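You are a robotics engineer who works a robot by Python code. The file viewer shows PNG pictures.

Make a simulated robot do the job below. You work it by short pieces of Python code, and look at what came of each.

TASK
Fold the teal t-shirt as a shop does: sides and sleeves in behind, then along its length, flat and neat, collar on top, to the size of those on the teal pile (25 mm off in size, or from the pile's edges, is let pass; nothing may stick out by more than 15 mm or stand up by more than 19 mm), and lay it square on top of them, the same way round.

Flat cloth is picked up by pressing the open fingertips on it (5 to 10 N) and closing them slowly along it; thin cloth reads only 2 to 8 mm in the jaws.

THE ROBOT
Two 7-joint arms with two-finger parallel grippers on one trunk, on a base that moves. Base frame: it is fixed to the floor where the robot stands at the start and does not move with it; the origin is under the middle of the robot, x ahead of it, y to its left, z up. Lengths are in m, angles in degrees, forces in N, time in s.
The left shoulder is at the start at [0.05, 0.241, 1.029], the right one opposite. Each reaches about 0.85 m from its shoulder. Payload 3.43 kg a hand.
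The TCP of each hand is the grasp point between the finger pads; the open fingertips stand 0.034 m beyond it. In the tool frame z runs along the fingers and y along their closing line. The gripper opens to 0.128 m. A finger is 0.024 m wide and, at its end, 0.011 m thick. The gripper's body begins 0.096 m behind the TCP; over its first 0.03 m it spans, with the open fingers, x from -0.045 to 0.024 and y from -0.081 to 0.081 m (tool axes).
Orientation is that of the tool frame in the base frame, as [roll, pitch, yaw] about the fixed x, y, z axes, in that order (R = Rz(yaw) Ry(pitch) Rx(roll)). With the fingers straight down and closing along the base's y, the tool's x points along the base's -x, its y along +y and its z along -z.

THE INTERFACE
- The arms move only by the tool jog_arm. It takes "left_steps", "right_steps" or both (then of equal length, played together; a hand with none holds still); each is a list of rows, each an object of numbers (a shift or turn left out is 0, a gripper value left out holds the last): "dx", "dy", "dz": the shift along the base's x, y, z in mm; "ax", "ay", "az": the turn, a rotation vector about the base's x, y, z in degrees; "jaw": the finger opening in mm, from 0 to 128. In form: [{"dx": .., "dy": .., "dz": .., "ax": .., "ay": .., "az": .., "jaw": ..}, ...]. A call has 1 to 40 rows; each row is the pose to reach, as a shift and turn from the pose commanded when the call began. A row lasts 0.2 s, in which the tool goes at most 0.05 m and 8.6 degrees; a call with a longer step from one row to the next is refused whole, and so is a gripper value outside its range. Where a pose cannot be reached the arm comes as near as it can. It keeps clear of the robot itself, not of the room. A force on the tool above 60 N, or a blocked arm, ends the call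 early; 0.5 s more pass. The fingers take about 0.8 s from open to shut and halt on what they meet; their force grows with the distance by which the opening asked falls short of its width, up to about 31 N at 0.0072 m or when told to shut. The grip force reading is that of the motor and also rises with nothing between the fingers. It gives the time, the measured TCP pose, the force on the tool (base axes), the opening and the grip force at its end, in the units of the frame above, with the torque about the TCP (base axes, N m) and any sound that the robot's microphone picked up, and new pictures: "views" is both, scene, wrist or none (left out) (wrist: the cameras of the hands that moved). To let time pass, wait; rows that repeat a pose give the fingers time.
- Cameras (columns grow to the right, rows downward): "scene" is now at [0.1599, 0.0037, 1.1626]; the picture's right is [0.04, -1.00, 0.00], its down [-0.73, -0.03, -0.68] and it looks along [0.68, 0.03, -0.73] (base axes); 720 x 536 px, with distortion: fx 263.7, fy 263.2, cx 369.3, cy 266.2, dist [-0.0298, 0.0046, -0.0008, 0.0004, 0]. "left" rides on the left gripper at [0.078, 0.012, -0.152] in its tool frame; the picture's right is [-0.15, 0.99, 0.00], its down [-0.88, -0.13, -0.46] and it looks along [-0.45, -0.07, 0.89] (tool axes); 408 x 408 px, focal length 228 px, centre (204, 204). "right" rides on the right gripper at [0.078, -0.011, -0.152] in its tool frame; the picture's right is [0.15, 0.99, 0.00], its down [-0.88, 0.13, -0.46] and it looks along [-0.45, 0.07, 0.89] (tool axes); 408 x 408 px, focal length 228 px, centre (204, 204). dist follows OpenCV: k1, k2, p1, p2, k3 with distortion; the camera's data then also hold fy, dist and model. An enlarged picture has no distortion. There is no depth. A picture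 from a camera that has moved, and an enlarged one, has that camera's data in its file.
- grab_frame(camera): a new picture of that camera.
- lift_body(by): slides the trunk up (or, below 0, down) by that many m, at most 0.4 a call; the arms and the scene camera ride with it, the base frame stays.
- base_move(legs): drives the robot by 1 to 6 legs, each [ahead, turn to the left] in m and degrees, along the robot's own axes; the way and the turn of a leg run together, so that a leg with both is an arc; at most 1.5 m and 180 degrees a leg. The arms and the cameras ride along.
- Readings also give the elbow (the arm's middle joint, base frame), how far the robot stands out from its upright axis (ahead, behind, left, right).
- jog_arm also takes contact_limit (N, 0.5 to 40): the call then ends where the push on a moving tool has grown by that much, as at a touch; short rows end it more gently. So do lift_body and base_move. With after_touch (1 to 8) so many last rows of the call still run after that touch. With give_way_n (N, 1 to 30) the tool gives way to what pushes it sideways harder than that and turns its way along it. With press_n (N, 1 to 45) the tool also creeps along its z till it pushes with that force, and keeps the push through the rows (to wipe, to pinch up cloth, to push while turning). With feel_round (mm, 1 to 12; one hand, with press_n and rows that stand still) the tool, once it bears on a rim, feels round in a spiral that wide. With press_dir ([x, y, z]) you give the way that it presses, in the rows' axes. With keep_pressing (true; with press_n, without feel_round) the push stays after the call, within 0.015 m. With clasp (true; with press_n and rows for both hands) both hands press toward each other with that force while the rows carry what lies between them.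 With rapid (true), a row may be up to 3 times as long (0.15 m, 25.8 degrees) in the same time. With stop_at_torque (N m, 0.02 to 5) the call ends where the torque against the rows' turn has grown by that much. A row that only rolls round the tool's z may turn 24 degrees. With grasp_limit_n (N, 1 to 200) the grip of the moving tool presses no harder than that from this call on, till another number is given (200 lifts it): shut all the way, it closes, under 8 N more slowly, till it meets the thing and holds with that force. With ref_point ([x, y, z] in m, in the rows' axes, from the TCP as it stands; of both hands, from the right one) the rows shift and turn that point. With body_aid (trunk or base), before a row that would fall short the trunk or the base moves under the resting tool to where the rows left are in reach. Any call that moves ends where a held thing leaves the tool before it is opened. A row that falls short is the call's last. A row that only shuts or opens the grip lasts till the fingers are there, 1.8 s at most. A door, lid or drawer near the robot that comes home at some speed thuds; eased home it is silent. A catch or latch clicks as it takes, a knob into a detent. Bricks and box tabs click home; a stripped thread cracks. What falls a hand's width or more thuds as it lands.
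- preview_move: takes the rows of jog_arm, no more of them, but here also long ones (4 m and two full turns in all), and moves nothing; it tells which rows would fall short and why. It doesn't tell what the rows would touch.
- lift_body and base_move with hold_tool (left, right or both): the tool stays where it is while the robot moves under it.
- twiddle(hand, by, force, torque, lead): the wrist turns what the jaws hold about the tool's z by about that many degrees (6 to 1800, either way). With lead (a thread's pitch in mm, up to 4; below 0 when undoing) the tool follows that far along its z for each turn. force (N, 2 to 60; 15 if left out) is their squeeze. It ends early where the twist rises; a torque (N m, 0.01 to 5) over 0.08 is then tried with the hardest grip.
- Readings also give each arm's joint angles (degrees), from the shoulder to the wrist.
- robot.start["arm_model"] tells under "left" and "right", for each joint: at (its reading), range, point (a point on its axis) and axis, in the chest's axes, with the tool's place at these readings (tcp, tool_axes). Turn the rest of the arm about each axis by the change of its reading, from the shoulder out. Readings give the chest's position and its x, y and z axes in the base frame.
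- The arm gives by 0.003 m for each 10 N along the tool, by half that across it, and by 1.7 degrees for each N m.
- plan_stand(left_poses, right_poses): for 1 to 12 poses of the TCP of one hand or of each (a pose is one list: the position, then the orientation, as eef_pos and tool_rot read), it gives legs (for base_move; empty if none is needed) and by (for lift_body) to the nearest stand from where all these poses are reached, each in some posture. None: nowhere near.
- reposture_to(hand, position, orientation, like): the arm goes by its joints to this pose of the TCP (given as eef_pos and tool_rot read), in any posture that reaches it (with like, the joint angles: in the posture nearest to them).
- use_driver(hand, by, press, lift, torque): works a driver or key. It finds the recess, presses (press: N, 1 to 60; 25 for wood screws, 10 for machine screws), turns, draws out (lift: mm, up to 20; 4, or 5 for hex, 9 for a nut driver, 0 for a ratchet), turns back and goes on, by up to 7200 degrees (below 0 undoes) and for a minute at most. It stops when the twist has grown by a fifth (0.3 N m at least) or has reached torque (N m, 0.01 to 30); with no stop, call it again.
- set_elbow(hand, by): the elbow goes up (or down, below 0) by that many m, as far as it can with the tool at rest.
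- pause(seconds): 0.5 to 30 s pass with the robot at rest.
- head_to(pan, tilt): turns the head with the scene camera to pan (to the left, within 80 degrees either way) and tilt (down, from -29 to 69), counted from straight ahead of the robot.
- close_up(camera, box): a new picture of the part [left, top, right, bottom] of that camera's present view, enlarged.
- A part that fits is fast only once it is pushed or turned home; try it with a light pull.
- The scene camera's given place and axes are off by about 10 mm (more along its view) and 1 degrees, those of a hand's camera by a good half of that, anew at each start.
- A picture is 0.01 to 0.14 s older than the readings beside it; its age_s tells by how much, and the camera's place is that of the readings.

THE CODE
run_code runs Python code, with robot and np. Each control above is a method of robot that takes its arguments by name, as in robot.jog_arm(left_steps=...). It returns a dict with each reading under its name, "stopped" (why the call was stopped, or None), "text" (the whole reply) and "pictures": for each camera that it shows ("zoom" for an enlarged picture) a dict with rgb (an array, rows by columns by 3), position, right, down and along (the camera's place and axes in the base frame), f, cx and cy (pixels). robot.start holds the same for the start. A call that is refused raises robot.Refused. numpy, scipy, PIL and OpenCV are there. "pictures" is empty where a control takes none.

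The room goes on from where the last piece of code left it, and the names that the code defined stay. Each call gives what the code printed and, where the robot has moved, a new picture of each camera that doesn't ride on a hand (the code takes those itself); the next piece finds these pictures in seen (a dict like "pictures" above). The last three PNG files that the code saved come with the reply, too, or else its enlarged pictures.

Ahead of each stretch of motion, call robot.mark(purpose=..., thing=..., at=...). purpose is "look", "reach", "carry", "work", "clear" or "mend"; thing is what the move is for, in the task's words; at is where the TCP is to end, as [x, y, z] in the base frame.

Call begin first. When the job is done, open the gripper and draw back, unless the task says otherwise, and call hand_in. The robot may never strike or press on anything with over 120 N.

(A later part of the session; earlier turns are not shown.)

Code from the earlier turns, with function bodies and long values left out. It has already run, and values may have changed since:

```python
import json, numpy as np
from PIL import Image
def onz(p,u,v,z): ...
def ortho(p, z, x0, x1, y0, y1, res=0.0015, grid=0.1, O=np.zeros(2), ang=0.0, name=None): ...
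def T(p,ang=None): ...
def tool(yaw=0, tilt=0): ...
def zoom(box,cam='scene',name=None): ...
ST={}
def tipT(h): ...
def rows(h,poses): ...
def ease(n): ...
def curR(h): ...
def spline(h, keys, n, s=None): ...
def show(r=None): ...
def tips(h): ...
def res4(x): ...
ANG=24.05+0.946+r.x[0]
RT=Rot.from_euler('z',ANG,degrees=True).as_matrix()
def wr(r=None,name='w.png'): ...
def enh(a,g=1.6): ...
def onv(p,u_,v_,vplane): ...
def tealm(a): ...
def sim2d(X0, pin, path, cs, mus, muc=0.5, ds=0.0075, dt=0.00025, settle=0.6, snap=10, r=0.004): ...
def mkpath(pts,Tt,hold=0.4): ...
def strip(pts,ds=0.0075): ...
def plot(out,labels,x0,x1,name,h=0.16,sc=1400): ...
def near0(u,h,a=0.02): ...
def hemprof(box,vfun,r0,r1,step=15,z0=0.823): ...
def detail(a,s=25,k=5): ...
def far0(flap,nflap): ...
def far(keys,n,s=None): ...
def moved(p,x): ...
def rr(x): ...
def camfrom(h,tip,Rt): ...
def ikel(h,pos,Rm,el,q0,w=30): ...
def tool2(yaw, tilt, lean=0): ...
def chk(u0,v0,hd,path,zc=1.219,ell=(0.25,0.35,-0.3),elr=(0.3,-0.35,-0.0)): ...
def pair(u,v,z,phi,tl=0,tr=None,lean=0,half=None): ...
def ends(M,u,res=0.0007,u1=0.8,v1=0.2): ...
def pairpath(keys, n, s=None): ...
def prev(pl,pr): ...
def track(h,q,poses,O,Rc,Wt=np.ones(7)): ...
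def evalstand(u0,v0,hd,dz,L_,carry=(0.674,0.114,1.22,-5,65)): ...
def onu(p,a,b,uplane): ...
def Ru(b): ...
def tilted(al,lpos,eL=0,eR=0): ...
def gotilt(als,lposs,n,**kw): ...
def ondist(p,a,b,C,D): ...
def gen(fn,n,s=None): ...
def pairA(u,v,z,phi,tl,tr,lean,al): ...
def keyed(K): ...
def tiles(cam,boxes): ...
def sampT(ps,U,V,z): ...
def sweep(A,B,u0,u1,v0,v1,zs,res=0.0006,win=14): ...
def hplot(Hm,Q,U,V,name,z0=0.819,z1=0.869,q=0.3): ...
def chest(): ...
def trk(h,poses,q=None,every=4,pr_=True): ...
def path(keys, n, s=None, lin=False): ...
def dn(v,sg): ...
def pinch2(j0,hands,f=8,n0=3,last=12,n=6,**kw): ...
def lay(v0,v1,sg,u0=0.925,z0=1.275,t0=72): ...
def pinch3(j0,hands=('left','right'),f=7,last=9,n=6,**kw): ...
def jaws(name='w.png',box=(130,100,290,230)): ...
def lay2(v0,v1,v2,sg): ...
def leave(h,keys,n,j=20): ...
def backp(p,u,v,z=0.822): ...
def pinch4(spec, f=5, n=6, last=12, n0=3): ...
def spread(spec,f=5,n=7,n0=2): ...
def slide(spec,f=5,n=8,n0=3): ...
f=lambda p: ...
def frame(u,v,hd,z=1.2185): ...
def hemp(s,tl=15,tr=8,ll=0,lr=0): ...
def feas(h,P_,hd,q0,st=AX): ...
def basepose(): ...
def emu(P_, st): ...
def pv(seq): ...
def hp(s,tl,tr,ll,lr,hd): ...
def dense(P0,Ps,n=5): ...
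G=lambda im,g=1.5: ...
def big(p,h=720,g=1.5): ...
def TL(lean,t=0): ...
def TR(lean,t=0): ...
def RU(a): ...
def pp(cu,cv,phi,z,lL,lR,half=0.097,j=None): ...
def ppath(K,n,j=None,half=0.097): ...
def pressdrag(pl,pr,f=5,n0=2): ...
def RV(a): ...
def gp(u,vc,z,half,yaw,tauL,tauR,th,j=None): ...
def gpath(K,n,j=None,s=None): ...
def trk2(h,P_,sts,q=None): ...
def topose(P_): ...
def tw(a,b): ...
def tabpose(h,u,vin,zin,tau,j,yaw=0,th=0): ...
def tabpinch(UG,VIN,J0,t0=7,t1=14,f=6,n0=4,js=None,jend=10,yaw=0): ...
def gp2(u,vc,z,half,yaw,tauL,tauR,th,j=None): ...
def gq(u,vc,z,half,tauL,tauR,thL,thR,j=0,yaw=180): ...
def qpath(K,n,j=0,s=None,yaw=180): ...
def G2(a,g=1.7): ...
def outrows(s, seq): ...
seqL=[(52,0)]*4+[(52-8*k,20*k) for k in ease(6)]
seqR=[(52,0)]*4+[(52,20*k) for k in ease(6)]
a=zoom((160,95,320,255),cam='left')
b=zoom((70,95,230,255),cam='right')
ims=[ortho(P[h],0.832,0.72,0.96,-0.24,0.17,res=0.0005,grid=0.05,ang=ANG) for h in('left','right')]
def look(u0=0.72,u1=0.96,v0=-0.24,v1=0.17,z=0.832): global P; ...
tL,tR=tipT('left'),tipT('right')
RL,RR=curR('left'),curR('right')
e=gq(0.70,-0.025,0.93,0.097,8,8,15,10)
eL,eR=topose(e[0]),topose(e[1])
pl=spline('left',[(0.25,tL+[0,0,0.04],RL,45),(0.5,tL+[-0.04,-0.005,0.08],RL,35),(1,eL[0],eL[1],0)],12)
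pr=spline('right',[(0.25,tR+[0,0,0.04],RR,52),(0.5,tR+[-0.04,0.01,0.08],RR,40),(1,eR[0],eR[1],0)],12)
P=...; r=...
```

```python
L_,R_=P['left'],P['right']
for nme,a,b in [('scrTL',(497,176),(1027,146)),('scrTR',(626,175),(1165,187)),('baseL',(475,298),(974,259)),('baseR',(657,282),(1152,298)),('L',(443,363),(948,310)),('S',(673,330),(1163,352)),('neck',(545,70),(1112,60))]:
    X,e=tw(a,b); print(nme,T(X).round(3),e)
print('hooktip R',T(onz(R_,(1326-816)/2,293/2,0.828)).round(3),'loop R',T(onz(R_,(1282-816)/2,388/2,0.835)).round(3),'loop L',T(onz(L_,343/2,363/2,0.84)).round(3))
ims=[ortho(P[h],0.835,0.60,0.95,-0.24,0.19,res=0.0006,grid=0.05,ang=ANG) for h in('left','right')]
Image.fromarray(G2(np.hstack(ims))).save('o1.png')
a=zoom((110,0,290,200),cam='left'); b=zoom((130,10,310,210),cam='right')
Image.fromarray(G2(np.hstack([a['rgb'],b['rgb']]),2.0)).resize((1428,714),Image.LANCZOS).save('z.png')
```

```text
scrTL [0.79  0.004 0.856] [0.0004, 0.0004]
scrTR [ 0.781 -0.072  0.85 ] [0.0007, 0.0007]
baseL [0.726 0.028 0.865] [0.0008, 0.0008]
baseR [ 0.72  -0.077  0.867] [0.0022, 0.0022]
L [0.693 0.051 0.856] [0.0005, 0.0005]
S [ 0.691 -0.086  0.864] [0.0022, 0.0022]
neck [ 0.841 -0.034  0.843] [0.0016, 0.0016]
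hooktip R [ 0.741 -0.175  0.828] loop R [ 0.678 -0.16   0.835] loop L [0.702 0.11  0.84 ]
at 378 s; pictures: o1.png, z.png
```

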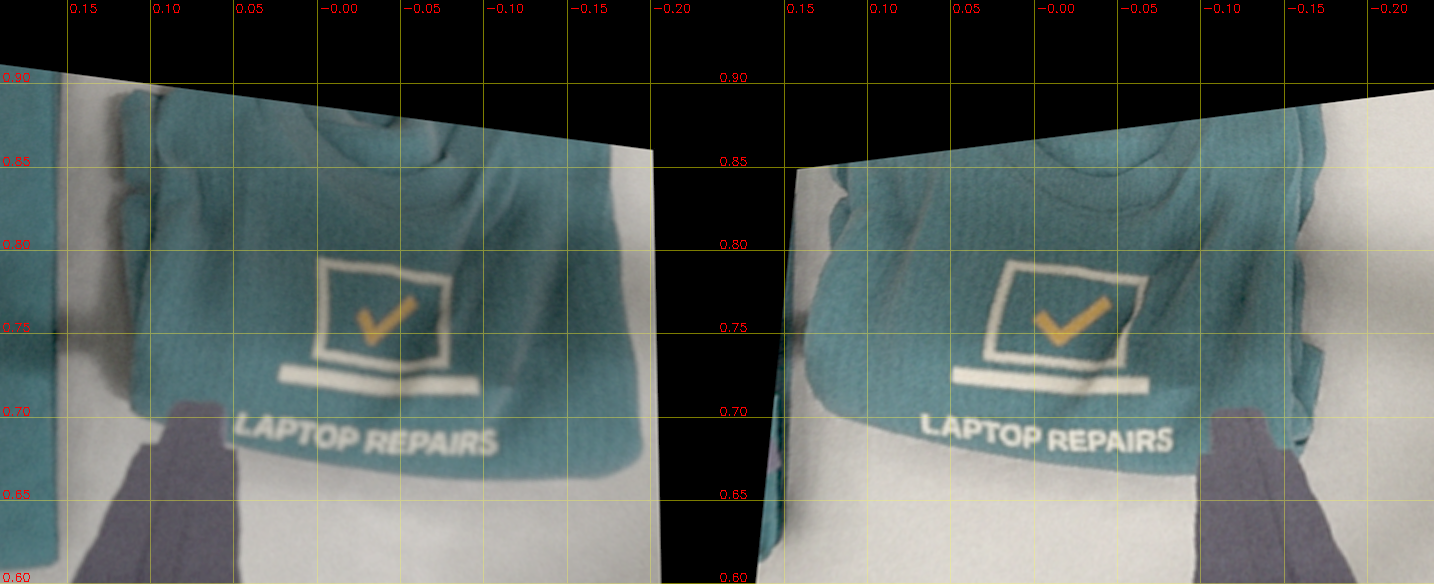

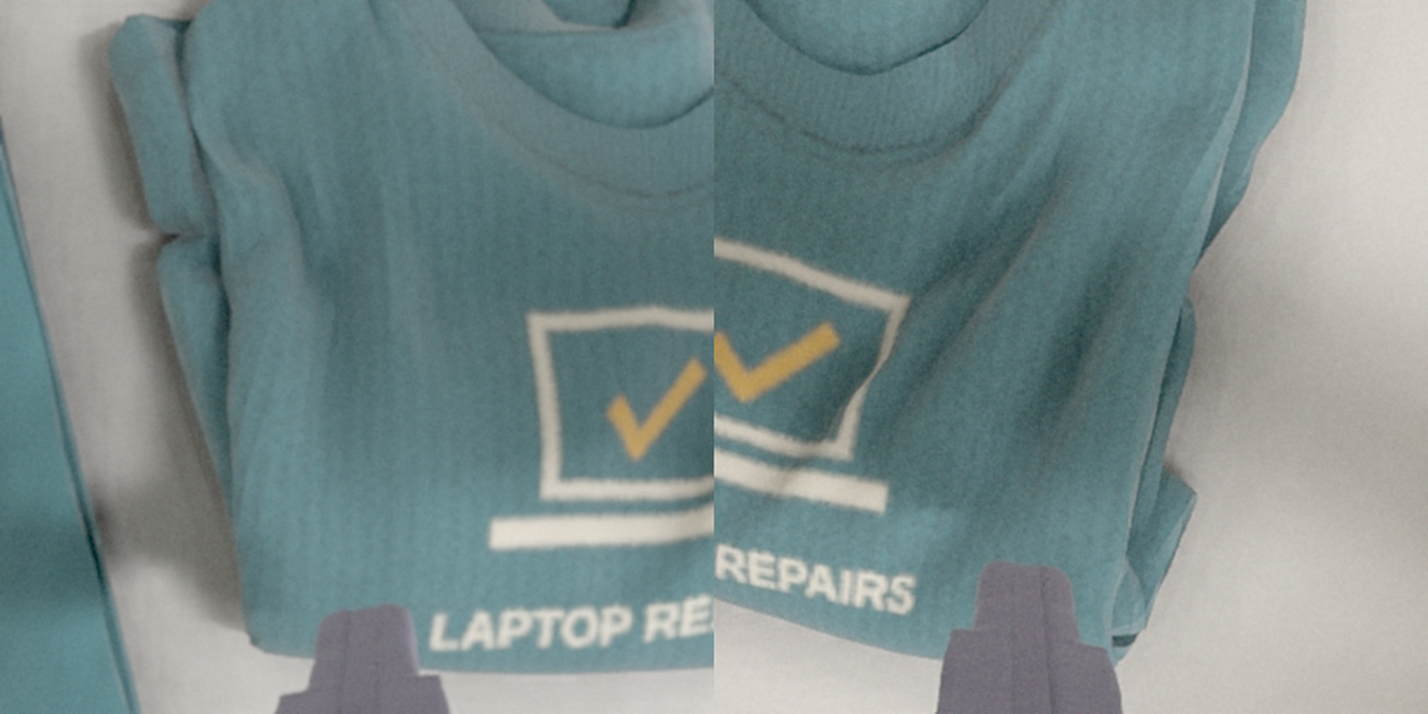

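```python
def stand(s):
    u0,v0,h0=basepose(); return (u0-s*np.cos(np.radians(h0)),v0-s*np.sin(np.radians(h0)),h0)
def chk(ks):
    sq=[gq(*k)+(s,) for k,s in ks]
    a,b=pv(sq); trk2('left',a,[s for k,s in ks]); trk2('right',b,[s for k,s in ks])
S0=stand(0)
for s in (0.14,0.225):
    S=stand(s); print('---',np.round(S,3))
    chk([((0.79,-0.025,0.828,0.09,10,10,20,15),S0),((0.58,-0.025,0.828,0.09,10,10,10,-8),S0),((0.58,-0.025,0.828,0.09,10,10,10,-8),S),((0.39,-0.025,0.828,0.09,10,10,0,-15),S),
         ((0.44,0.13,0.828,0.09,5,15,0,-5),S),((0.44,0.294,0.828,0.09,-5,22,0,0),S),((0.53,0.294,0.828,0.115,3,12,5,5),S)])
```

```text
--- [ 0.068 -0.093 20.809]
every row is in reach
  left [  72.   -3.  -87.   54. -111.   61.   36.] [0.45 0.27 1.12] 0.0
  left [  70.   19.  -91.  105. -115.   74.   66.] [0.39 0.38 1.11] 0.0
  left [  73.   10.  -87.   71. -105.   70.   39.] [0.29 0.29 1.12] 0.0
  left [  70.   28.  -90.  110. -105.   78.   61.] [0.23 0.37 1.12] 0.0
  left [  74.   39.  -89.   96. -100.   79.   36.] [0.19 0.41 1.14] 0.0
  left [  76.   48.  -91.   85. -103.   80.   18.] [0.15 0.43 1.16] 0.0
  left [ 76.  35. -86.  54. -94.  75.  -3.] [0.21 0.39 1.15] 0.0
  right [  65.   57.  -81.  101. -116.   66.   67.] [ 0.58 -0.42  1.14] 0.0
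  right [  61.   63.  -82.  124. -102.   73.   81.] [ 0.56 -0.45  1.14] 0.0
  right [ 67.  47. -80.  91. -94.  78.  64.] [ 0.47 -0.42  1.13] 0.0
  right [  60.   54.  -83.  124. -100.   75.   90.] [ 0.45 -0.46  1.12] 0.0
  right [  64.   28.  -84.  106. -111.   75.   98.] [ 0.49 -0.33  1.09] 0.0
  right [  65.    3.  -85.   81. -118.   68.   99.] [ 0.46 -0.2   1.09] 0.0
  right [  71.   -1.  -85.   65. -114.   74.   86.] [ 0.47 -0.17  1.12] 0.0
--- [-1.1000e-02 -1.2300e-01  2.0809e+01]
left hand would fall short: row 7 (row 7: the arm is stretched; short by 0.035 m and 4.0 degrees; no clear posture reaches the last pose from here; it does with the base 0.1 m ahead and 0.0 to the left; it does with the tool turned by [28.0, -10.0, 3.0] degrees about the base axes; with body_aid the robot looks for a place from which the rows are in reach)
  left [  72.   -3.  -87.   54. -111.   61.   36.] [0.45 0.27 1.12] 0.0
  left [  70.   19.  -91.  105. -115.   74.   66.] [0.39 0.38 1.11] 0.0
  left [ 75.  -5. -83.  32. -98.  70.  14.] [0.25 0.18 1.14] 0.0
  left [  72.   23.  -87.   91. -100.   78.   46.] [0.17 0.32 1.12] 0.0
  left [ 75.  28. -87.  71. -97.  80.  22.] [0.16 0.34 1.14] 0.0
  left [  77.   32.  -89.   55. -101.   79.    3.] [0.15 0.35 1.16] 0.0
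  left [  77.   12.  -66.   11. -108.   78.  -24.] [0.21 0.27 1.15] 0.0322
  right [  65.   57.  -81.  101. -116.   66.   67.] [ 0.58 -0.42  1.14] 0.0
  right [  61.   63.  -82.  124. -102.   73.   81.] [ 0.56 -0.45  1.14] 0.0
  right [ 71.  33. -79.  64. -92.  81.  50.] [ 0.42 -0.38  1.13] 0.0
  right [ 64.  46. -81. 106. -94.  78.  79.] [ 0.39 -0.45  1.12] 0.0
  right [  68.   22.  -82.   86. -104.   73.   84.] [ 0.41 -0.33  1.11] 0.0
  right [  69.   -4.  -82.   57. -109.   64.   80.] [ 0.38 -0.19  1.11] 0.0
  right [  75.  -19.  -82.   20. -105.   68.   58.] [ 0.34 -0.12  1.14] 0.0
at 378 s; pictures: scene
```

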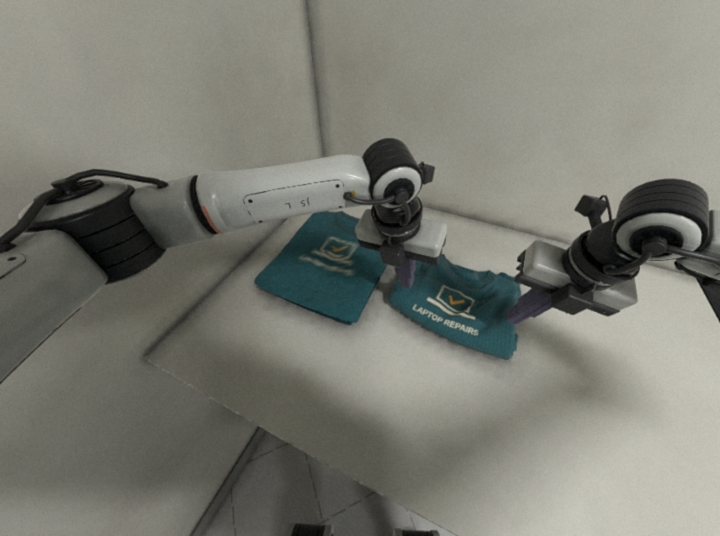

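```python
def Rq(h,tau,th,yaw=180):
    s=1 if h=='left' else -1
    return RV(th)@RU(-s*tau)@tool(s*yaw,0)
pl=spline('left',[(0.6,(0.785,0.066,0.885),Rq('left',9,19),0),(1,(0.795,0.065,0.84),Rq('left',10,20),0)],8)
pr=spline('right',[(0.6,(0.768,-0.116,0.885),Rq('right',9,12),0),(1,(0.776,-0.115,0.84),Rq('right',10,13),0)],8)
if prev(pl,pr):
    robot.mark(purpose='reach',thing='teal t-shirt (chest)',at=[float(x) for x in pl[-1][0]])
    r=robot.jog_arm(left_steps=rows('left',pl),right_steps=rows('right',pr)); show(r)
    pl=spline('left',[(1,(0.60,0.062,0.83),Rq('left',10,12),0)],14)
    pr=spline('right',[(1,(0.581,-0.118,0.83),Rq('right',10,0),0)],14)
    k=5
    robot.mark(purpose='carry',thing='teal t-shirt (slide to the front edge)',at=[float(x) for x in pl[-1][0]])
    r=pressdrag(pl[:k],pr[:k],f=5.5,n0=5)
    P=wr(); z=zoom((350,240,560,400),name='z2.png')
```

```text
every row is in reach
max step 0.024 1.3
stopped: None
left tip [0.7947 0.0649 0.8413] z [ 0.34 -0.17 -0.92] F [1.6 3.8 3.2] open 0.0 grip 23.8 elbow [0.45 0.27 1.13] [73.4, -3.2, -86.2, 53.1, -109.9, 61.8, 35.2]
right tip [ 0.7756 -0.1155  0.8396] z [ 0.22  0.18 -0.96] F [ 2.3 12.1  1.5] open 0.0 grip 24.5 elbow [ 0.58 -0.43  1.14] [64.9, 57.6, -79.0, 103.1, -113.4, 68.5, 66.8]
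t 380.4 chest [ 0.199 -0.044  1.215]
stopped: None
left tip [0.7327 0.0638 0.8388] z [ 0.3  -0.18 -0.94] F [3.3 2.  4.6] open 0.0 grip 24.2 elbow [0.43 0.32 1.12] [72.6, 5.8, -88.0, 72.8, -112.4, 65.6, 46.3]
right tip [ 0.7124 -0.1158  0.8328] z [ 0.15  0.18 -0.97] F [ 4.2 12.6  4. ] open 0.0 grip 24.2 elbow [ 0.57 -0.44  1.14] [62.0, 60.9, -79.1, 113.1, -113.6, 70.4, 73.5]
t 382.9 chest [ 0.199 -0.044  1.215]
at 383 s; pictures: scene, w.png, z2.png
```

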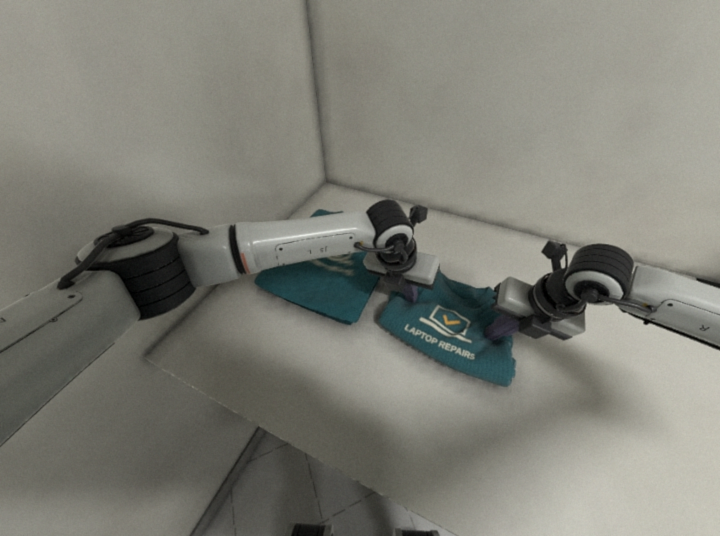

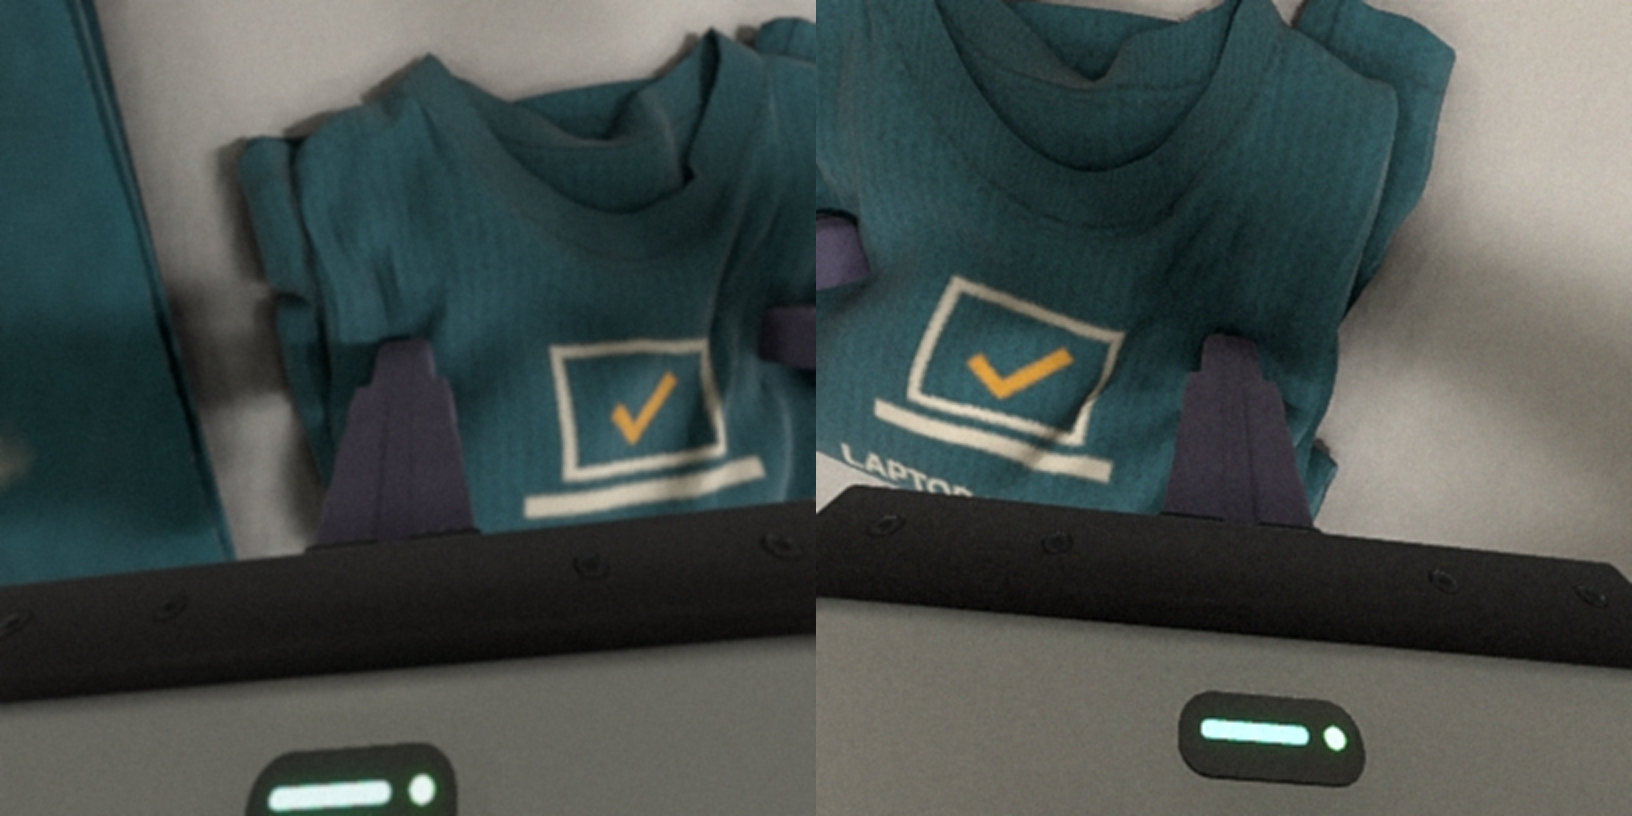

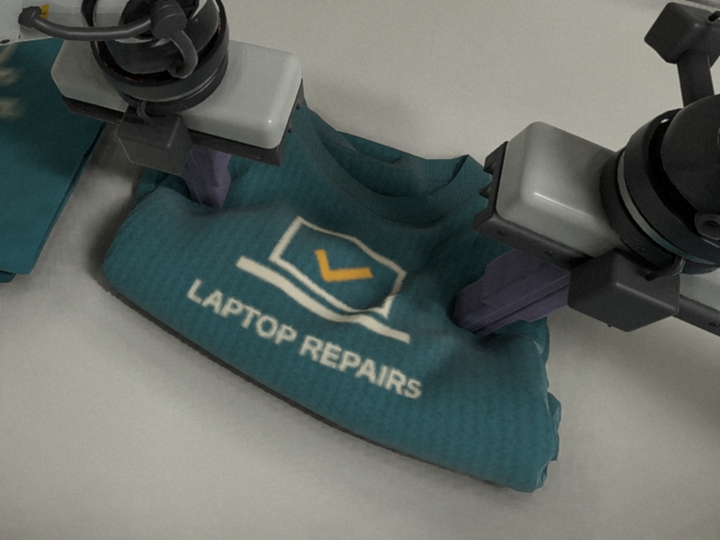

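```python
r=pressdrag(pl[k:],pr[k:],f=5.5,n0=0)
r=robot.base_move(legs=[[-0.165,0]],hold_tool='both'); show(r); print(basepose())
pl=spline('left',[(1,(0.45,0.062,0.83),Rq('left',10,4),0)],12)
pr=spline('right',[(1,(0.435,-0.118,0.83),Rq('right',10,-8),0)],12)
if prev(pl,pr):
    robot.mark(purpose='carry',thing='teal t-shirt (slide to the front edge)',at=[float(x) for x in pl[-1][0]])
    r=pressdrag(pl,pr,f=5.5,n0=1)
    P=wr(); z=zoom((290,270,540,460),name='z2.png')
```

```text
stopped: None
left tip [0.6    0.0614 0.8374] z [ 0.21 -0.17 -0.96] F [3.6 1.3 6.1] open 0.0 grip 24.0 elbow [0.4  0.37 1.12] [70.6, 17.8, -90.6, 103.1, -116.5, 73.7, 64.9]
right tip [ 0.5811 -0.1184  0.8312] z [-0.    0.18 -0.98] F [ 1.6 11.9  6. ] open 0.0 grip 24.1 elbow [ 0.55 -0.46  1.14] [56.5, 65.2, -79.6, 131.1, -112.9, 73.9, 86.4]
t 385.3 chest [ 0.2   -0.044  1.215]
stopped: None
left tip [0.5997 0.0616 0.8374] z [ 0.21 -0.17 -0.96] F [0.9 1.7 4.4] open 0.0 grip 24.4 elbow [0.28 0.25 1.13] [73.7, 5.0, -84.7, 58.9, -103.9, 69.4, 31.4]
right tip [ 0.5809 -0.1183  0.8311] z [-0.01  0.18 -0.98] F [ 0.4 11.5  6. ] open 0.0 grip 24.2 elbow [ 0.45 -0.43  1.12] [65.2, 46.5, -76.8, 94.1, -102.8, 77.0, 66.2]
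t 389.1 chest [ 0.046 -0.102  1.214]
(np.float64(0.04865991794295882), np.float64(-0.1020081486244335), np.float64(21.10906061725952))
every row is in reach
max step 0.015 0.8
stopped: None
left tip [0.4519 0.0619 0.8358] z [ 0.08 -0.17 -0.98] F [3.4 1.5 4.6] open 0.0 grip 24.0 elbow [0.23 0.33 1.12] [71.3, 22.4, -87.2, 95.3, -104.8, 76.7, 51.3]
right tip [ 0.4355 -0.1179  0.8313] z [-0.13  0.17 -0.98] F [ 2.4 12.3  5.4] open 0.0 grip 24.6 elbow [ 0.43 -0.46  1.11] [59.4, 51.6, -77.7, 118.0, -103.5, 78.9, 85.3]
t 392.2 chest [ 0.046 -0.102  1.214]
at 392 s; pictures: scene, w.png, z2.png
```

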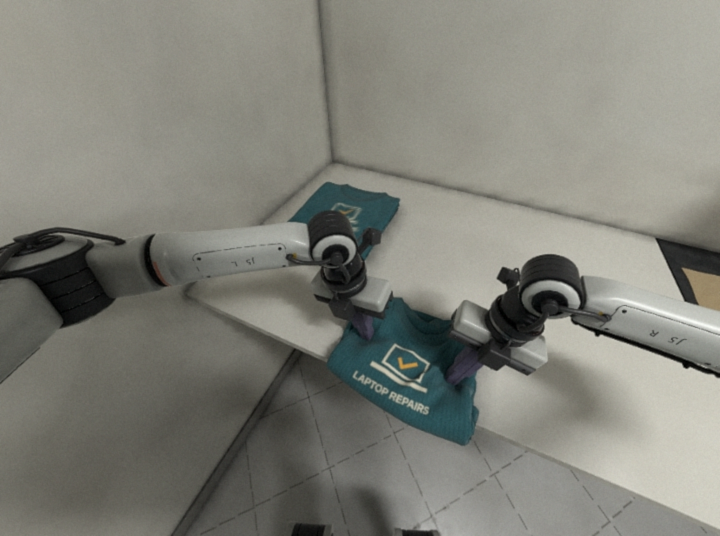

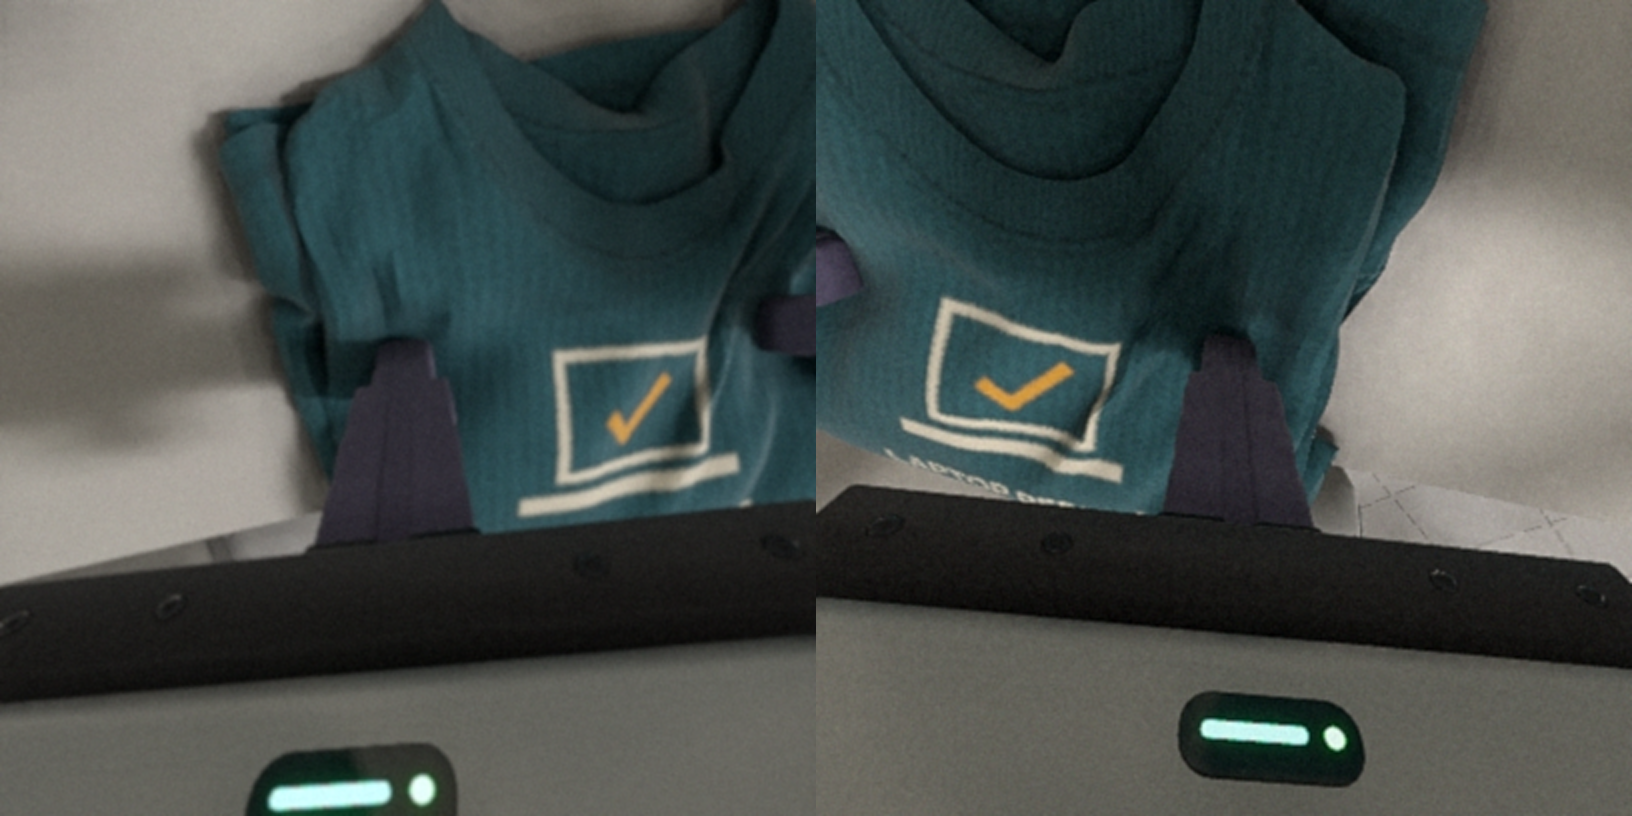

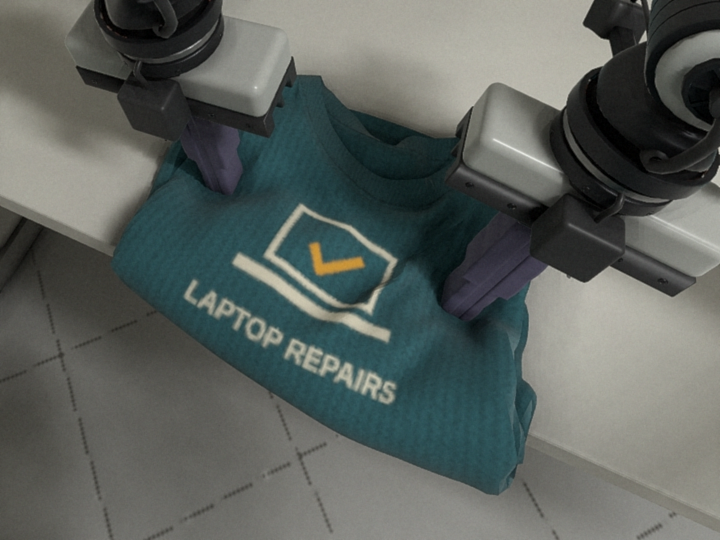

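```python
pl=spline('left',[(1,(0.402,0.062,0.83),Rq('left',10,0),0)],7)
pr=spline('right',[(1,(0.394,-0.118,0.83),Rq('right',10,-10),0)],7)
robot.mark(purpose='work',thing='teal t-shirt (let the tucked end drop open)',at=[float(x) for x in pl[-1][0]])
r=pressdrag(pl,pr,f=5.5,n0=0)
z=zoom((280,290,520,490),name='z2.png'); P=wr()
```

```text
stopped: None
left tip [0.4022 0.0616 0.8349] z [ 0.   -0.18 -0.98] F [3.7 1.  6.3] open 0.0 grip 23.6 elbow [0.22 0.35 1.12] [70.3, 25.8, -87.6, 102.7, -102.8, 79.4, 55.3]
right tip [ 0.3939 -0.118   0.8314] z [-0.18  0.18 -0.97] F [ 2.1 10.9  5.3] open 0.0 grip 23.9 elbow [ 0.43 -0.47  1.11] [57.2, 52.3, -78.1, 123.7, -104.0, 78.5, 90.2]
t 394.2 chest [ 0.046 -0.102  1.214]
at 395 s; pictures: scene, z2.png, w.png
```

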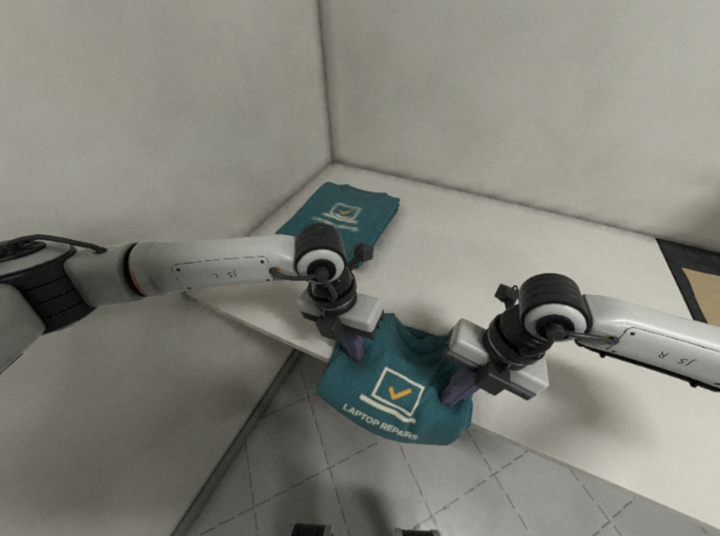

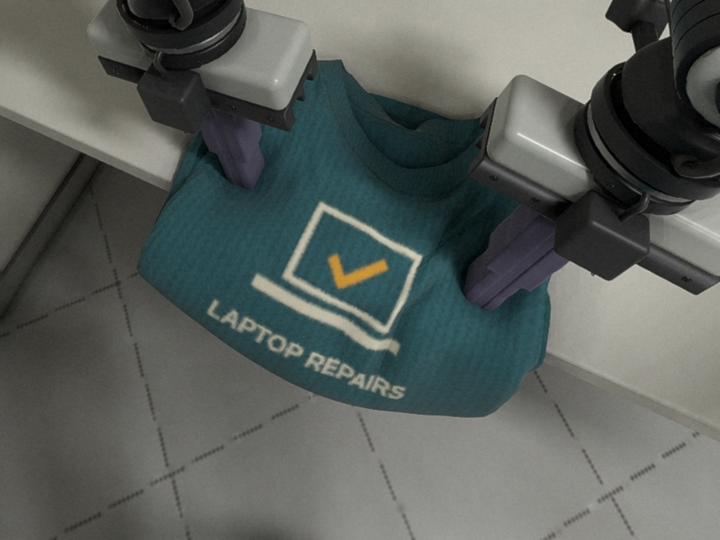

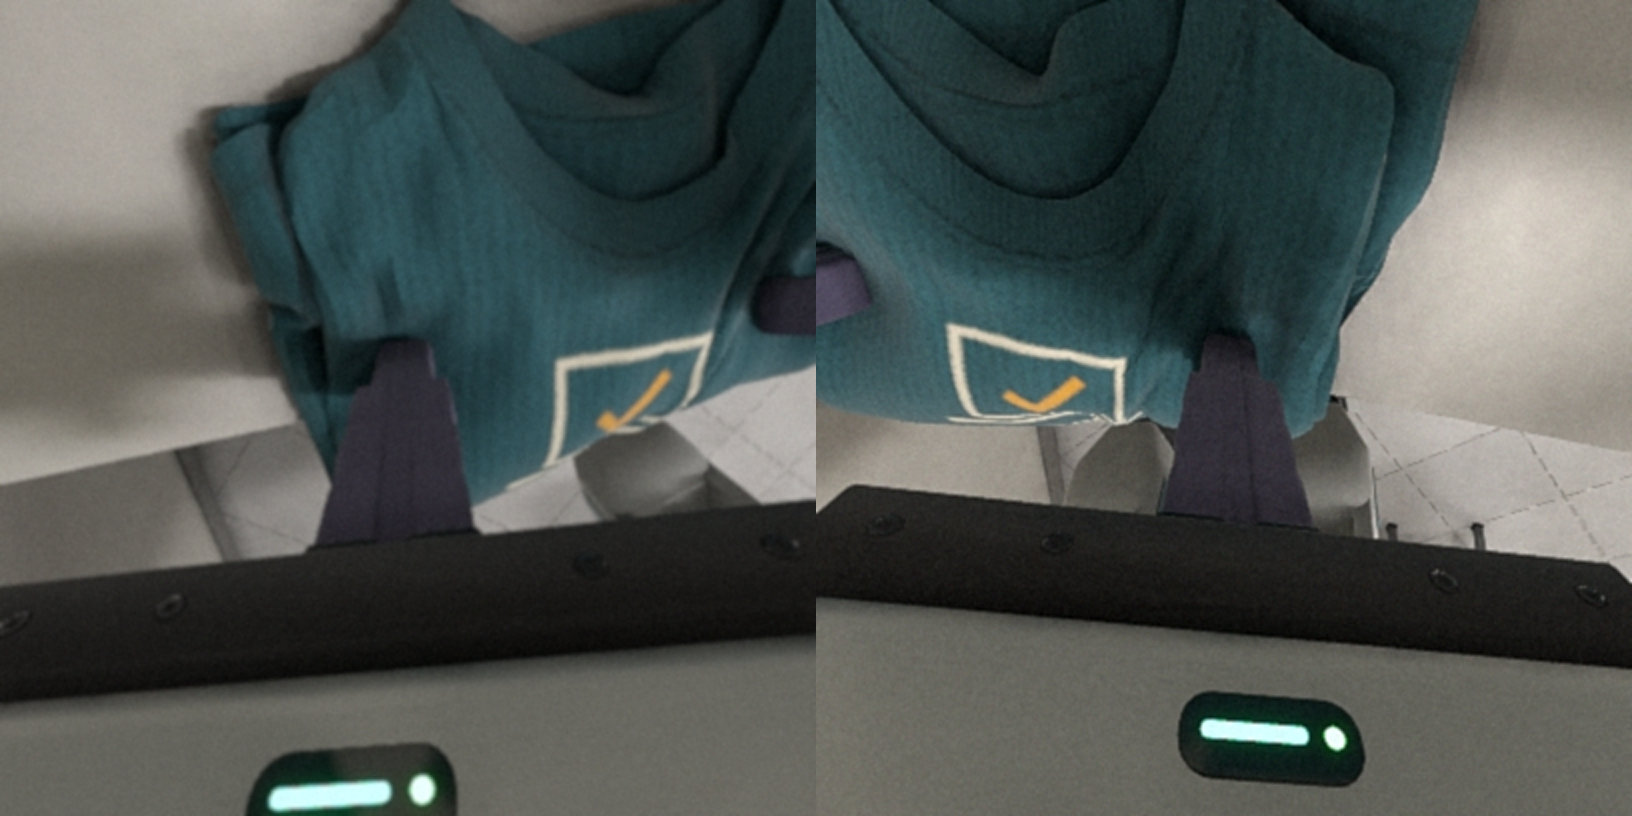

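```python
a=zoom((305,335,385,425)); b=zoom((415,375,495,460))
Image.fromarray(G2(np.hstack([a['rgb'],b['rgb']]),2.0)).save('z.png')
c=zoom((110,130,220,260),cam='left'); d=zoom((200,140,300,260),cam='right')
Image.fromarray(G2(np.hstack([c['rgb'],d['rgb']]),2.0)).resize((1428,714),Image.LANCZOS).save('z2.png')
e=zoom((0,150,200,260),cam='right'); Image.fromarray(G2(e['rgb'],2.0)).resize((900,900),Image.LANCZOS).save('z3.png')
```

```text
at 396 s; pictures: z.png, z2.png, z3.png
```

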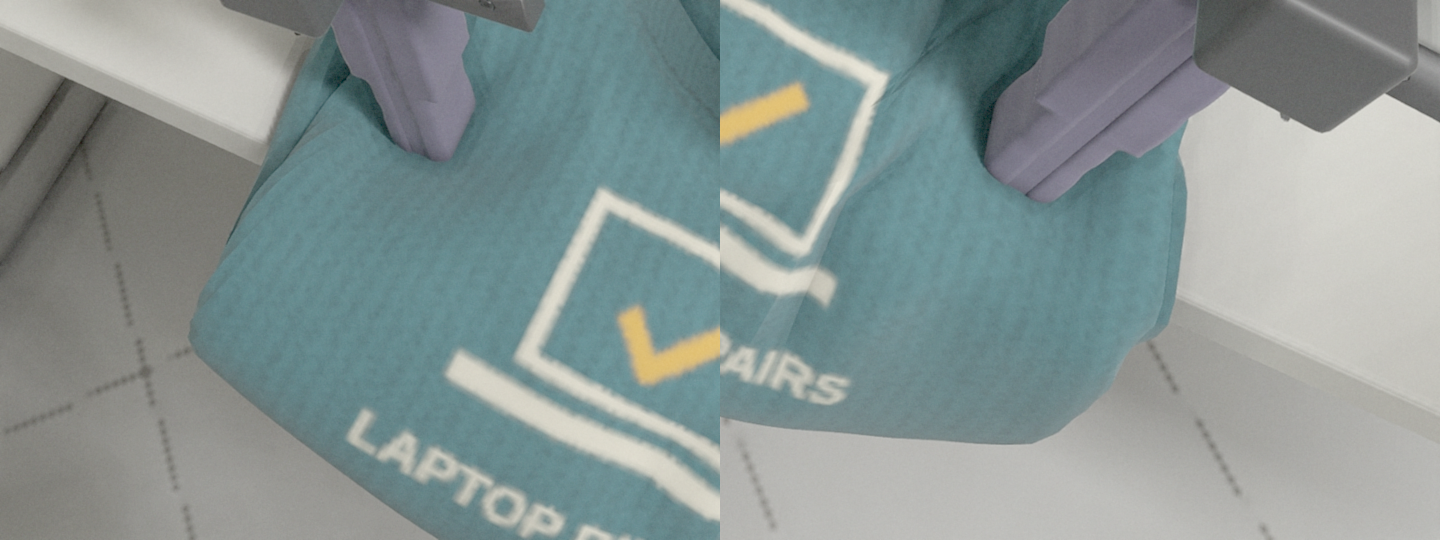

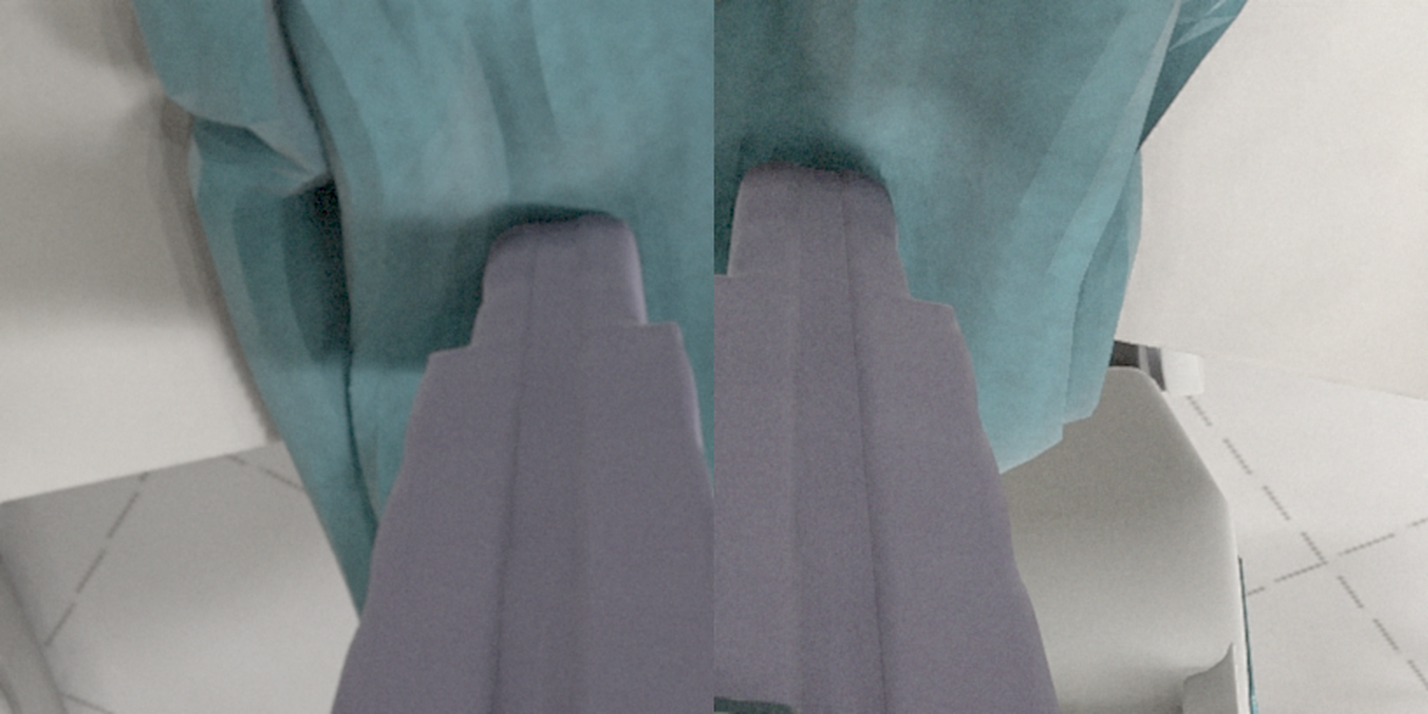

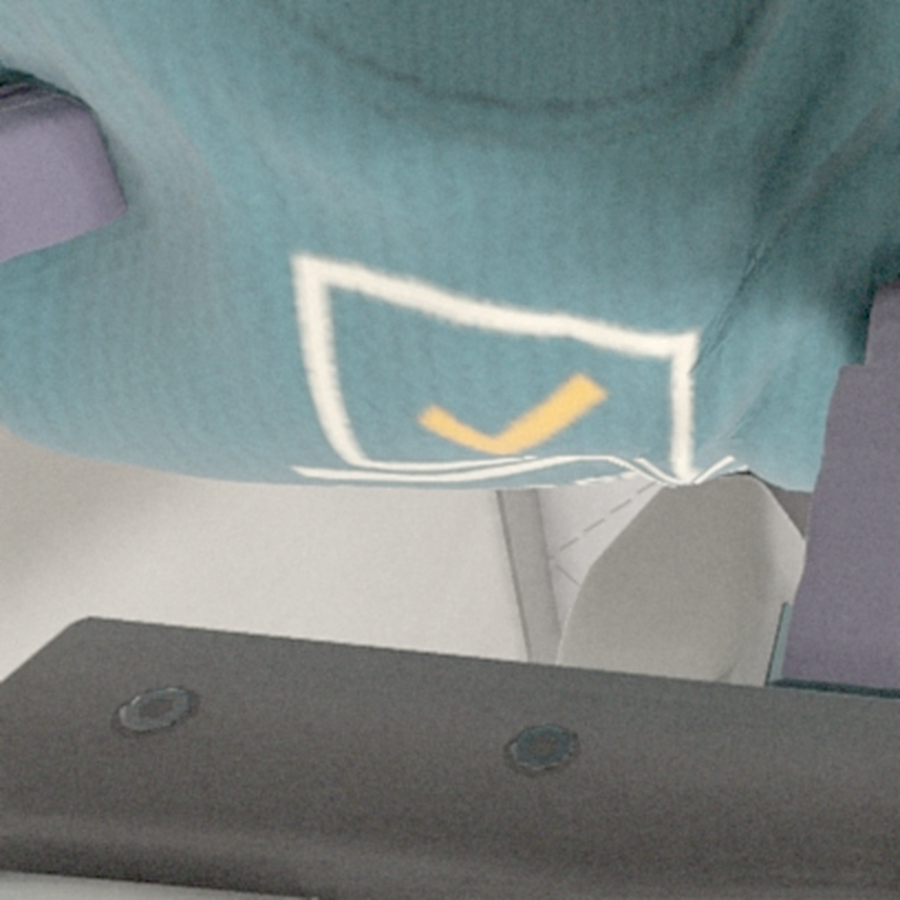

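```python
pl=spline('left',[(1,(0.381,0.0605,0.83),Rq('left',10,-22),0)],7)
pr=spline('right',[(1,(0.386,-0.118,0.83),Rq('right',10,-16),0)],7)
if prev(pl,pr):
    robot.mark(purpose='work',thing='teal t-shirt (let the tucked end drop open)',at=[float(x) for x in pl[-1][0]])
    r=pressdrag(pl,pr,f=5,n0=0)
    z=zoom((280,290,520,490),name='z2.png')
```

```text
every row is in reach
max step 0.002 3.9
stopped: None
left tip [0.3796 0.0605 0.8346] z [-0.38 -0.17 -0.91] F [2.1 0.1 2.5] open 0.0 grip 24.4 elbow [0.25 0.3  1.11] [70.6, 15.1, -87.0, 79.8, -85.4, 93.8, 45.9]
right tip [ 0.3857 -0.1185  0.8325] z [-0.27  0.17 -0.95] F [ 0.8 12.9  5.3] open 0.0 grip 24.4 elbow [ 0.43 -0.46  1.1 ] [57.1, 51.7, -77.2, 120.3, -97.8, 79.3, 87.1]
t 397.4 chest [ 0.047 -0.102  1.214]
at 398 s; pictures: scene, z2.png
```

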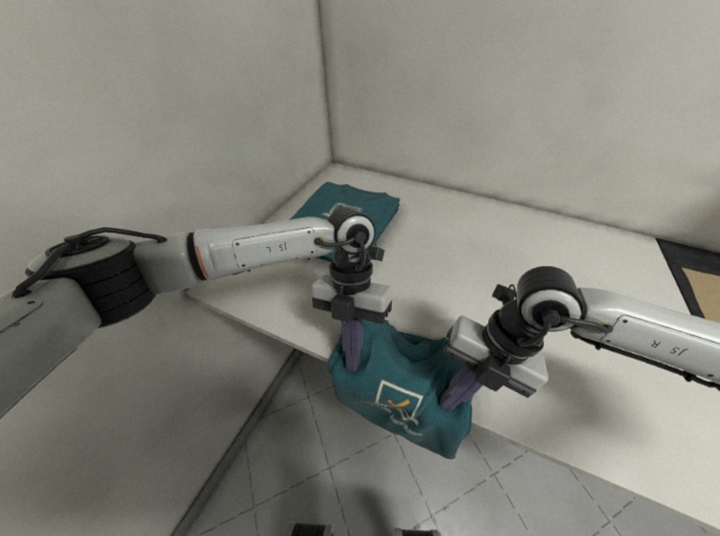

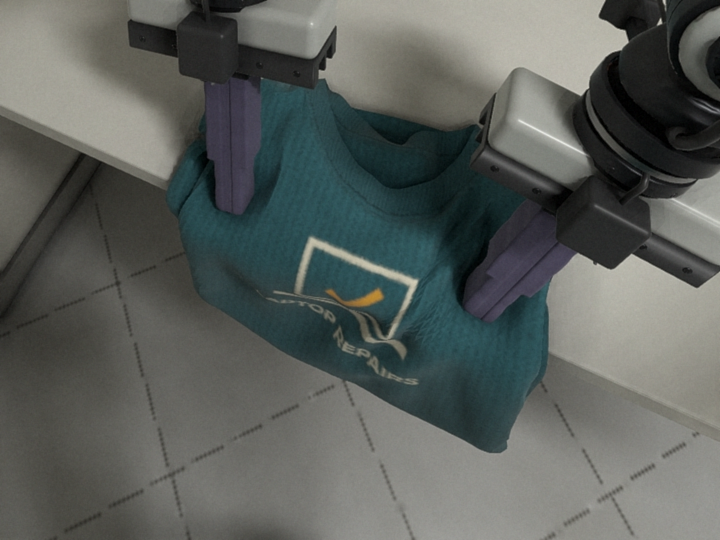

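```python
pl=spline('left',[(0.3,(0.455,0.061,0.83),Rq('left',10,-5),0),(1,(0.648,0.062,0.83),Rq('left',10,18),0)],22)
pr=spline('right',[(0.3,(0.452,-0.118,0.83),Rq('right',10,-8),0),(1,(0.636,-0.1175,0.83),Rq('right',10,6),0)],22)
if prev(pl,pr):
    robot.mark(purpose='carry',thing='teal t-shirt (back onto the table)',at=[float(x) for x in pl[-1][0]])
    r=pressdrag(pl,pr,f=6,n0=1)
    z=zoom((310,230,540,440),name='z2.png'); P=wr()
```

```text
every row is in reach
max step 0.014 3.0
stopped: None
left tip [0.6471 0.0619 0.8317] z [ 0.3  -0.18 -0.94] F [-0.6  2.1  5.6] open 0.0 grip 24.0 elbow [0.29 0.23 1.13] [73.2, -0.1, -84.4, 47.6, -104.9, 62.2, 24.7]
right tip [ 0.6346 -0.1172  0.8304] z [ 0.1   0.18 -0.98] F [ 0.7 10.4  6.1] open 0.0 grip 24.4 elbow [ 0.45 -0.42  1.12] [64.4, 43.9, -74.1, 87.1, -108.0, 75.1, 61.6]
t 404.5 chest [ 0.045 -0.102  1.214]
at 405 s; pictures: scene, z2.png, w.png
```

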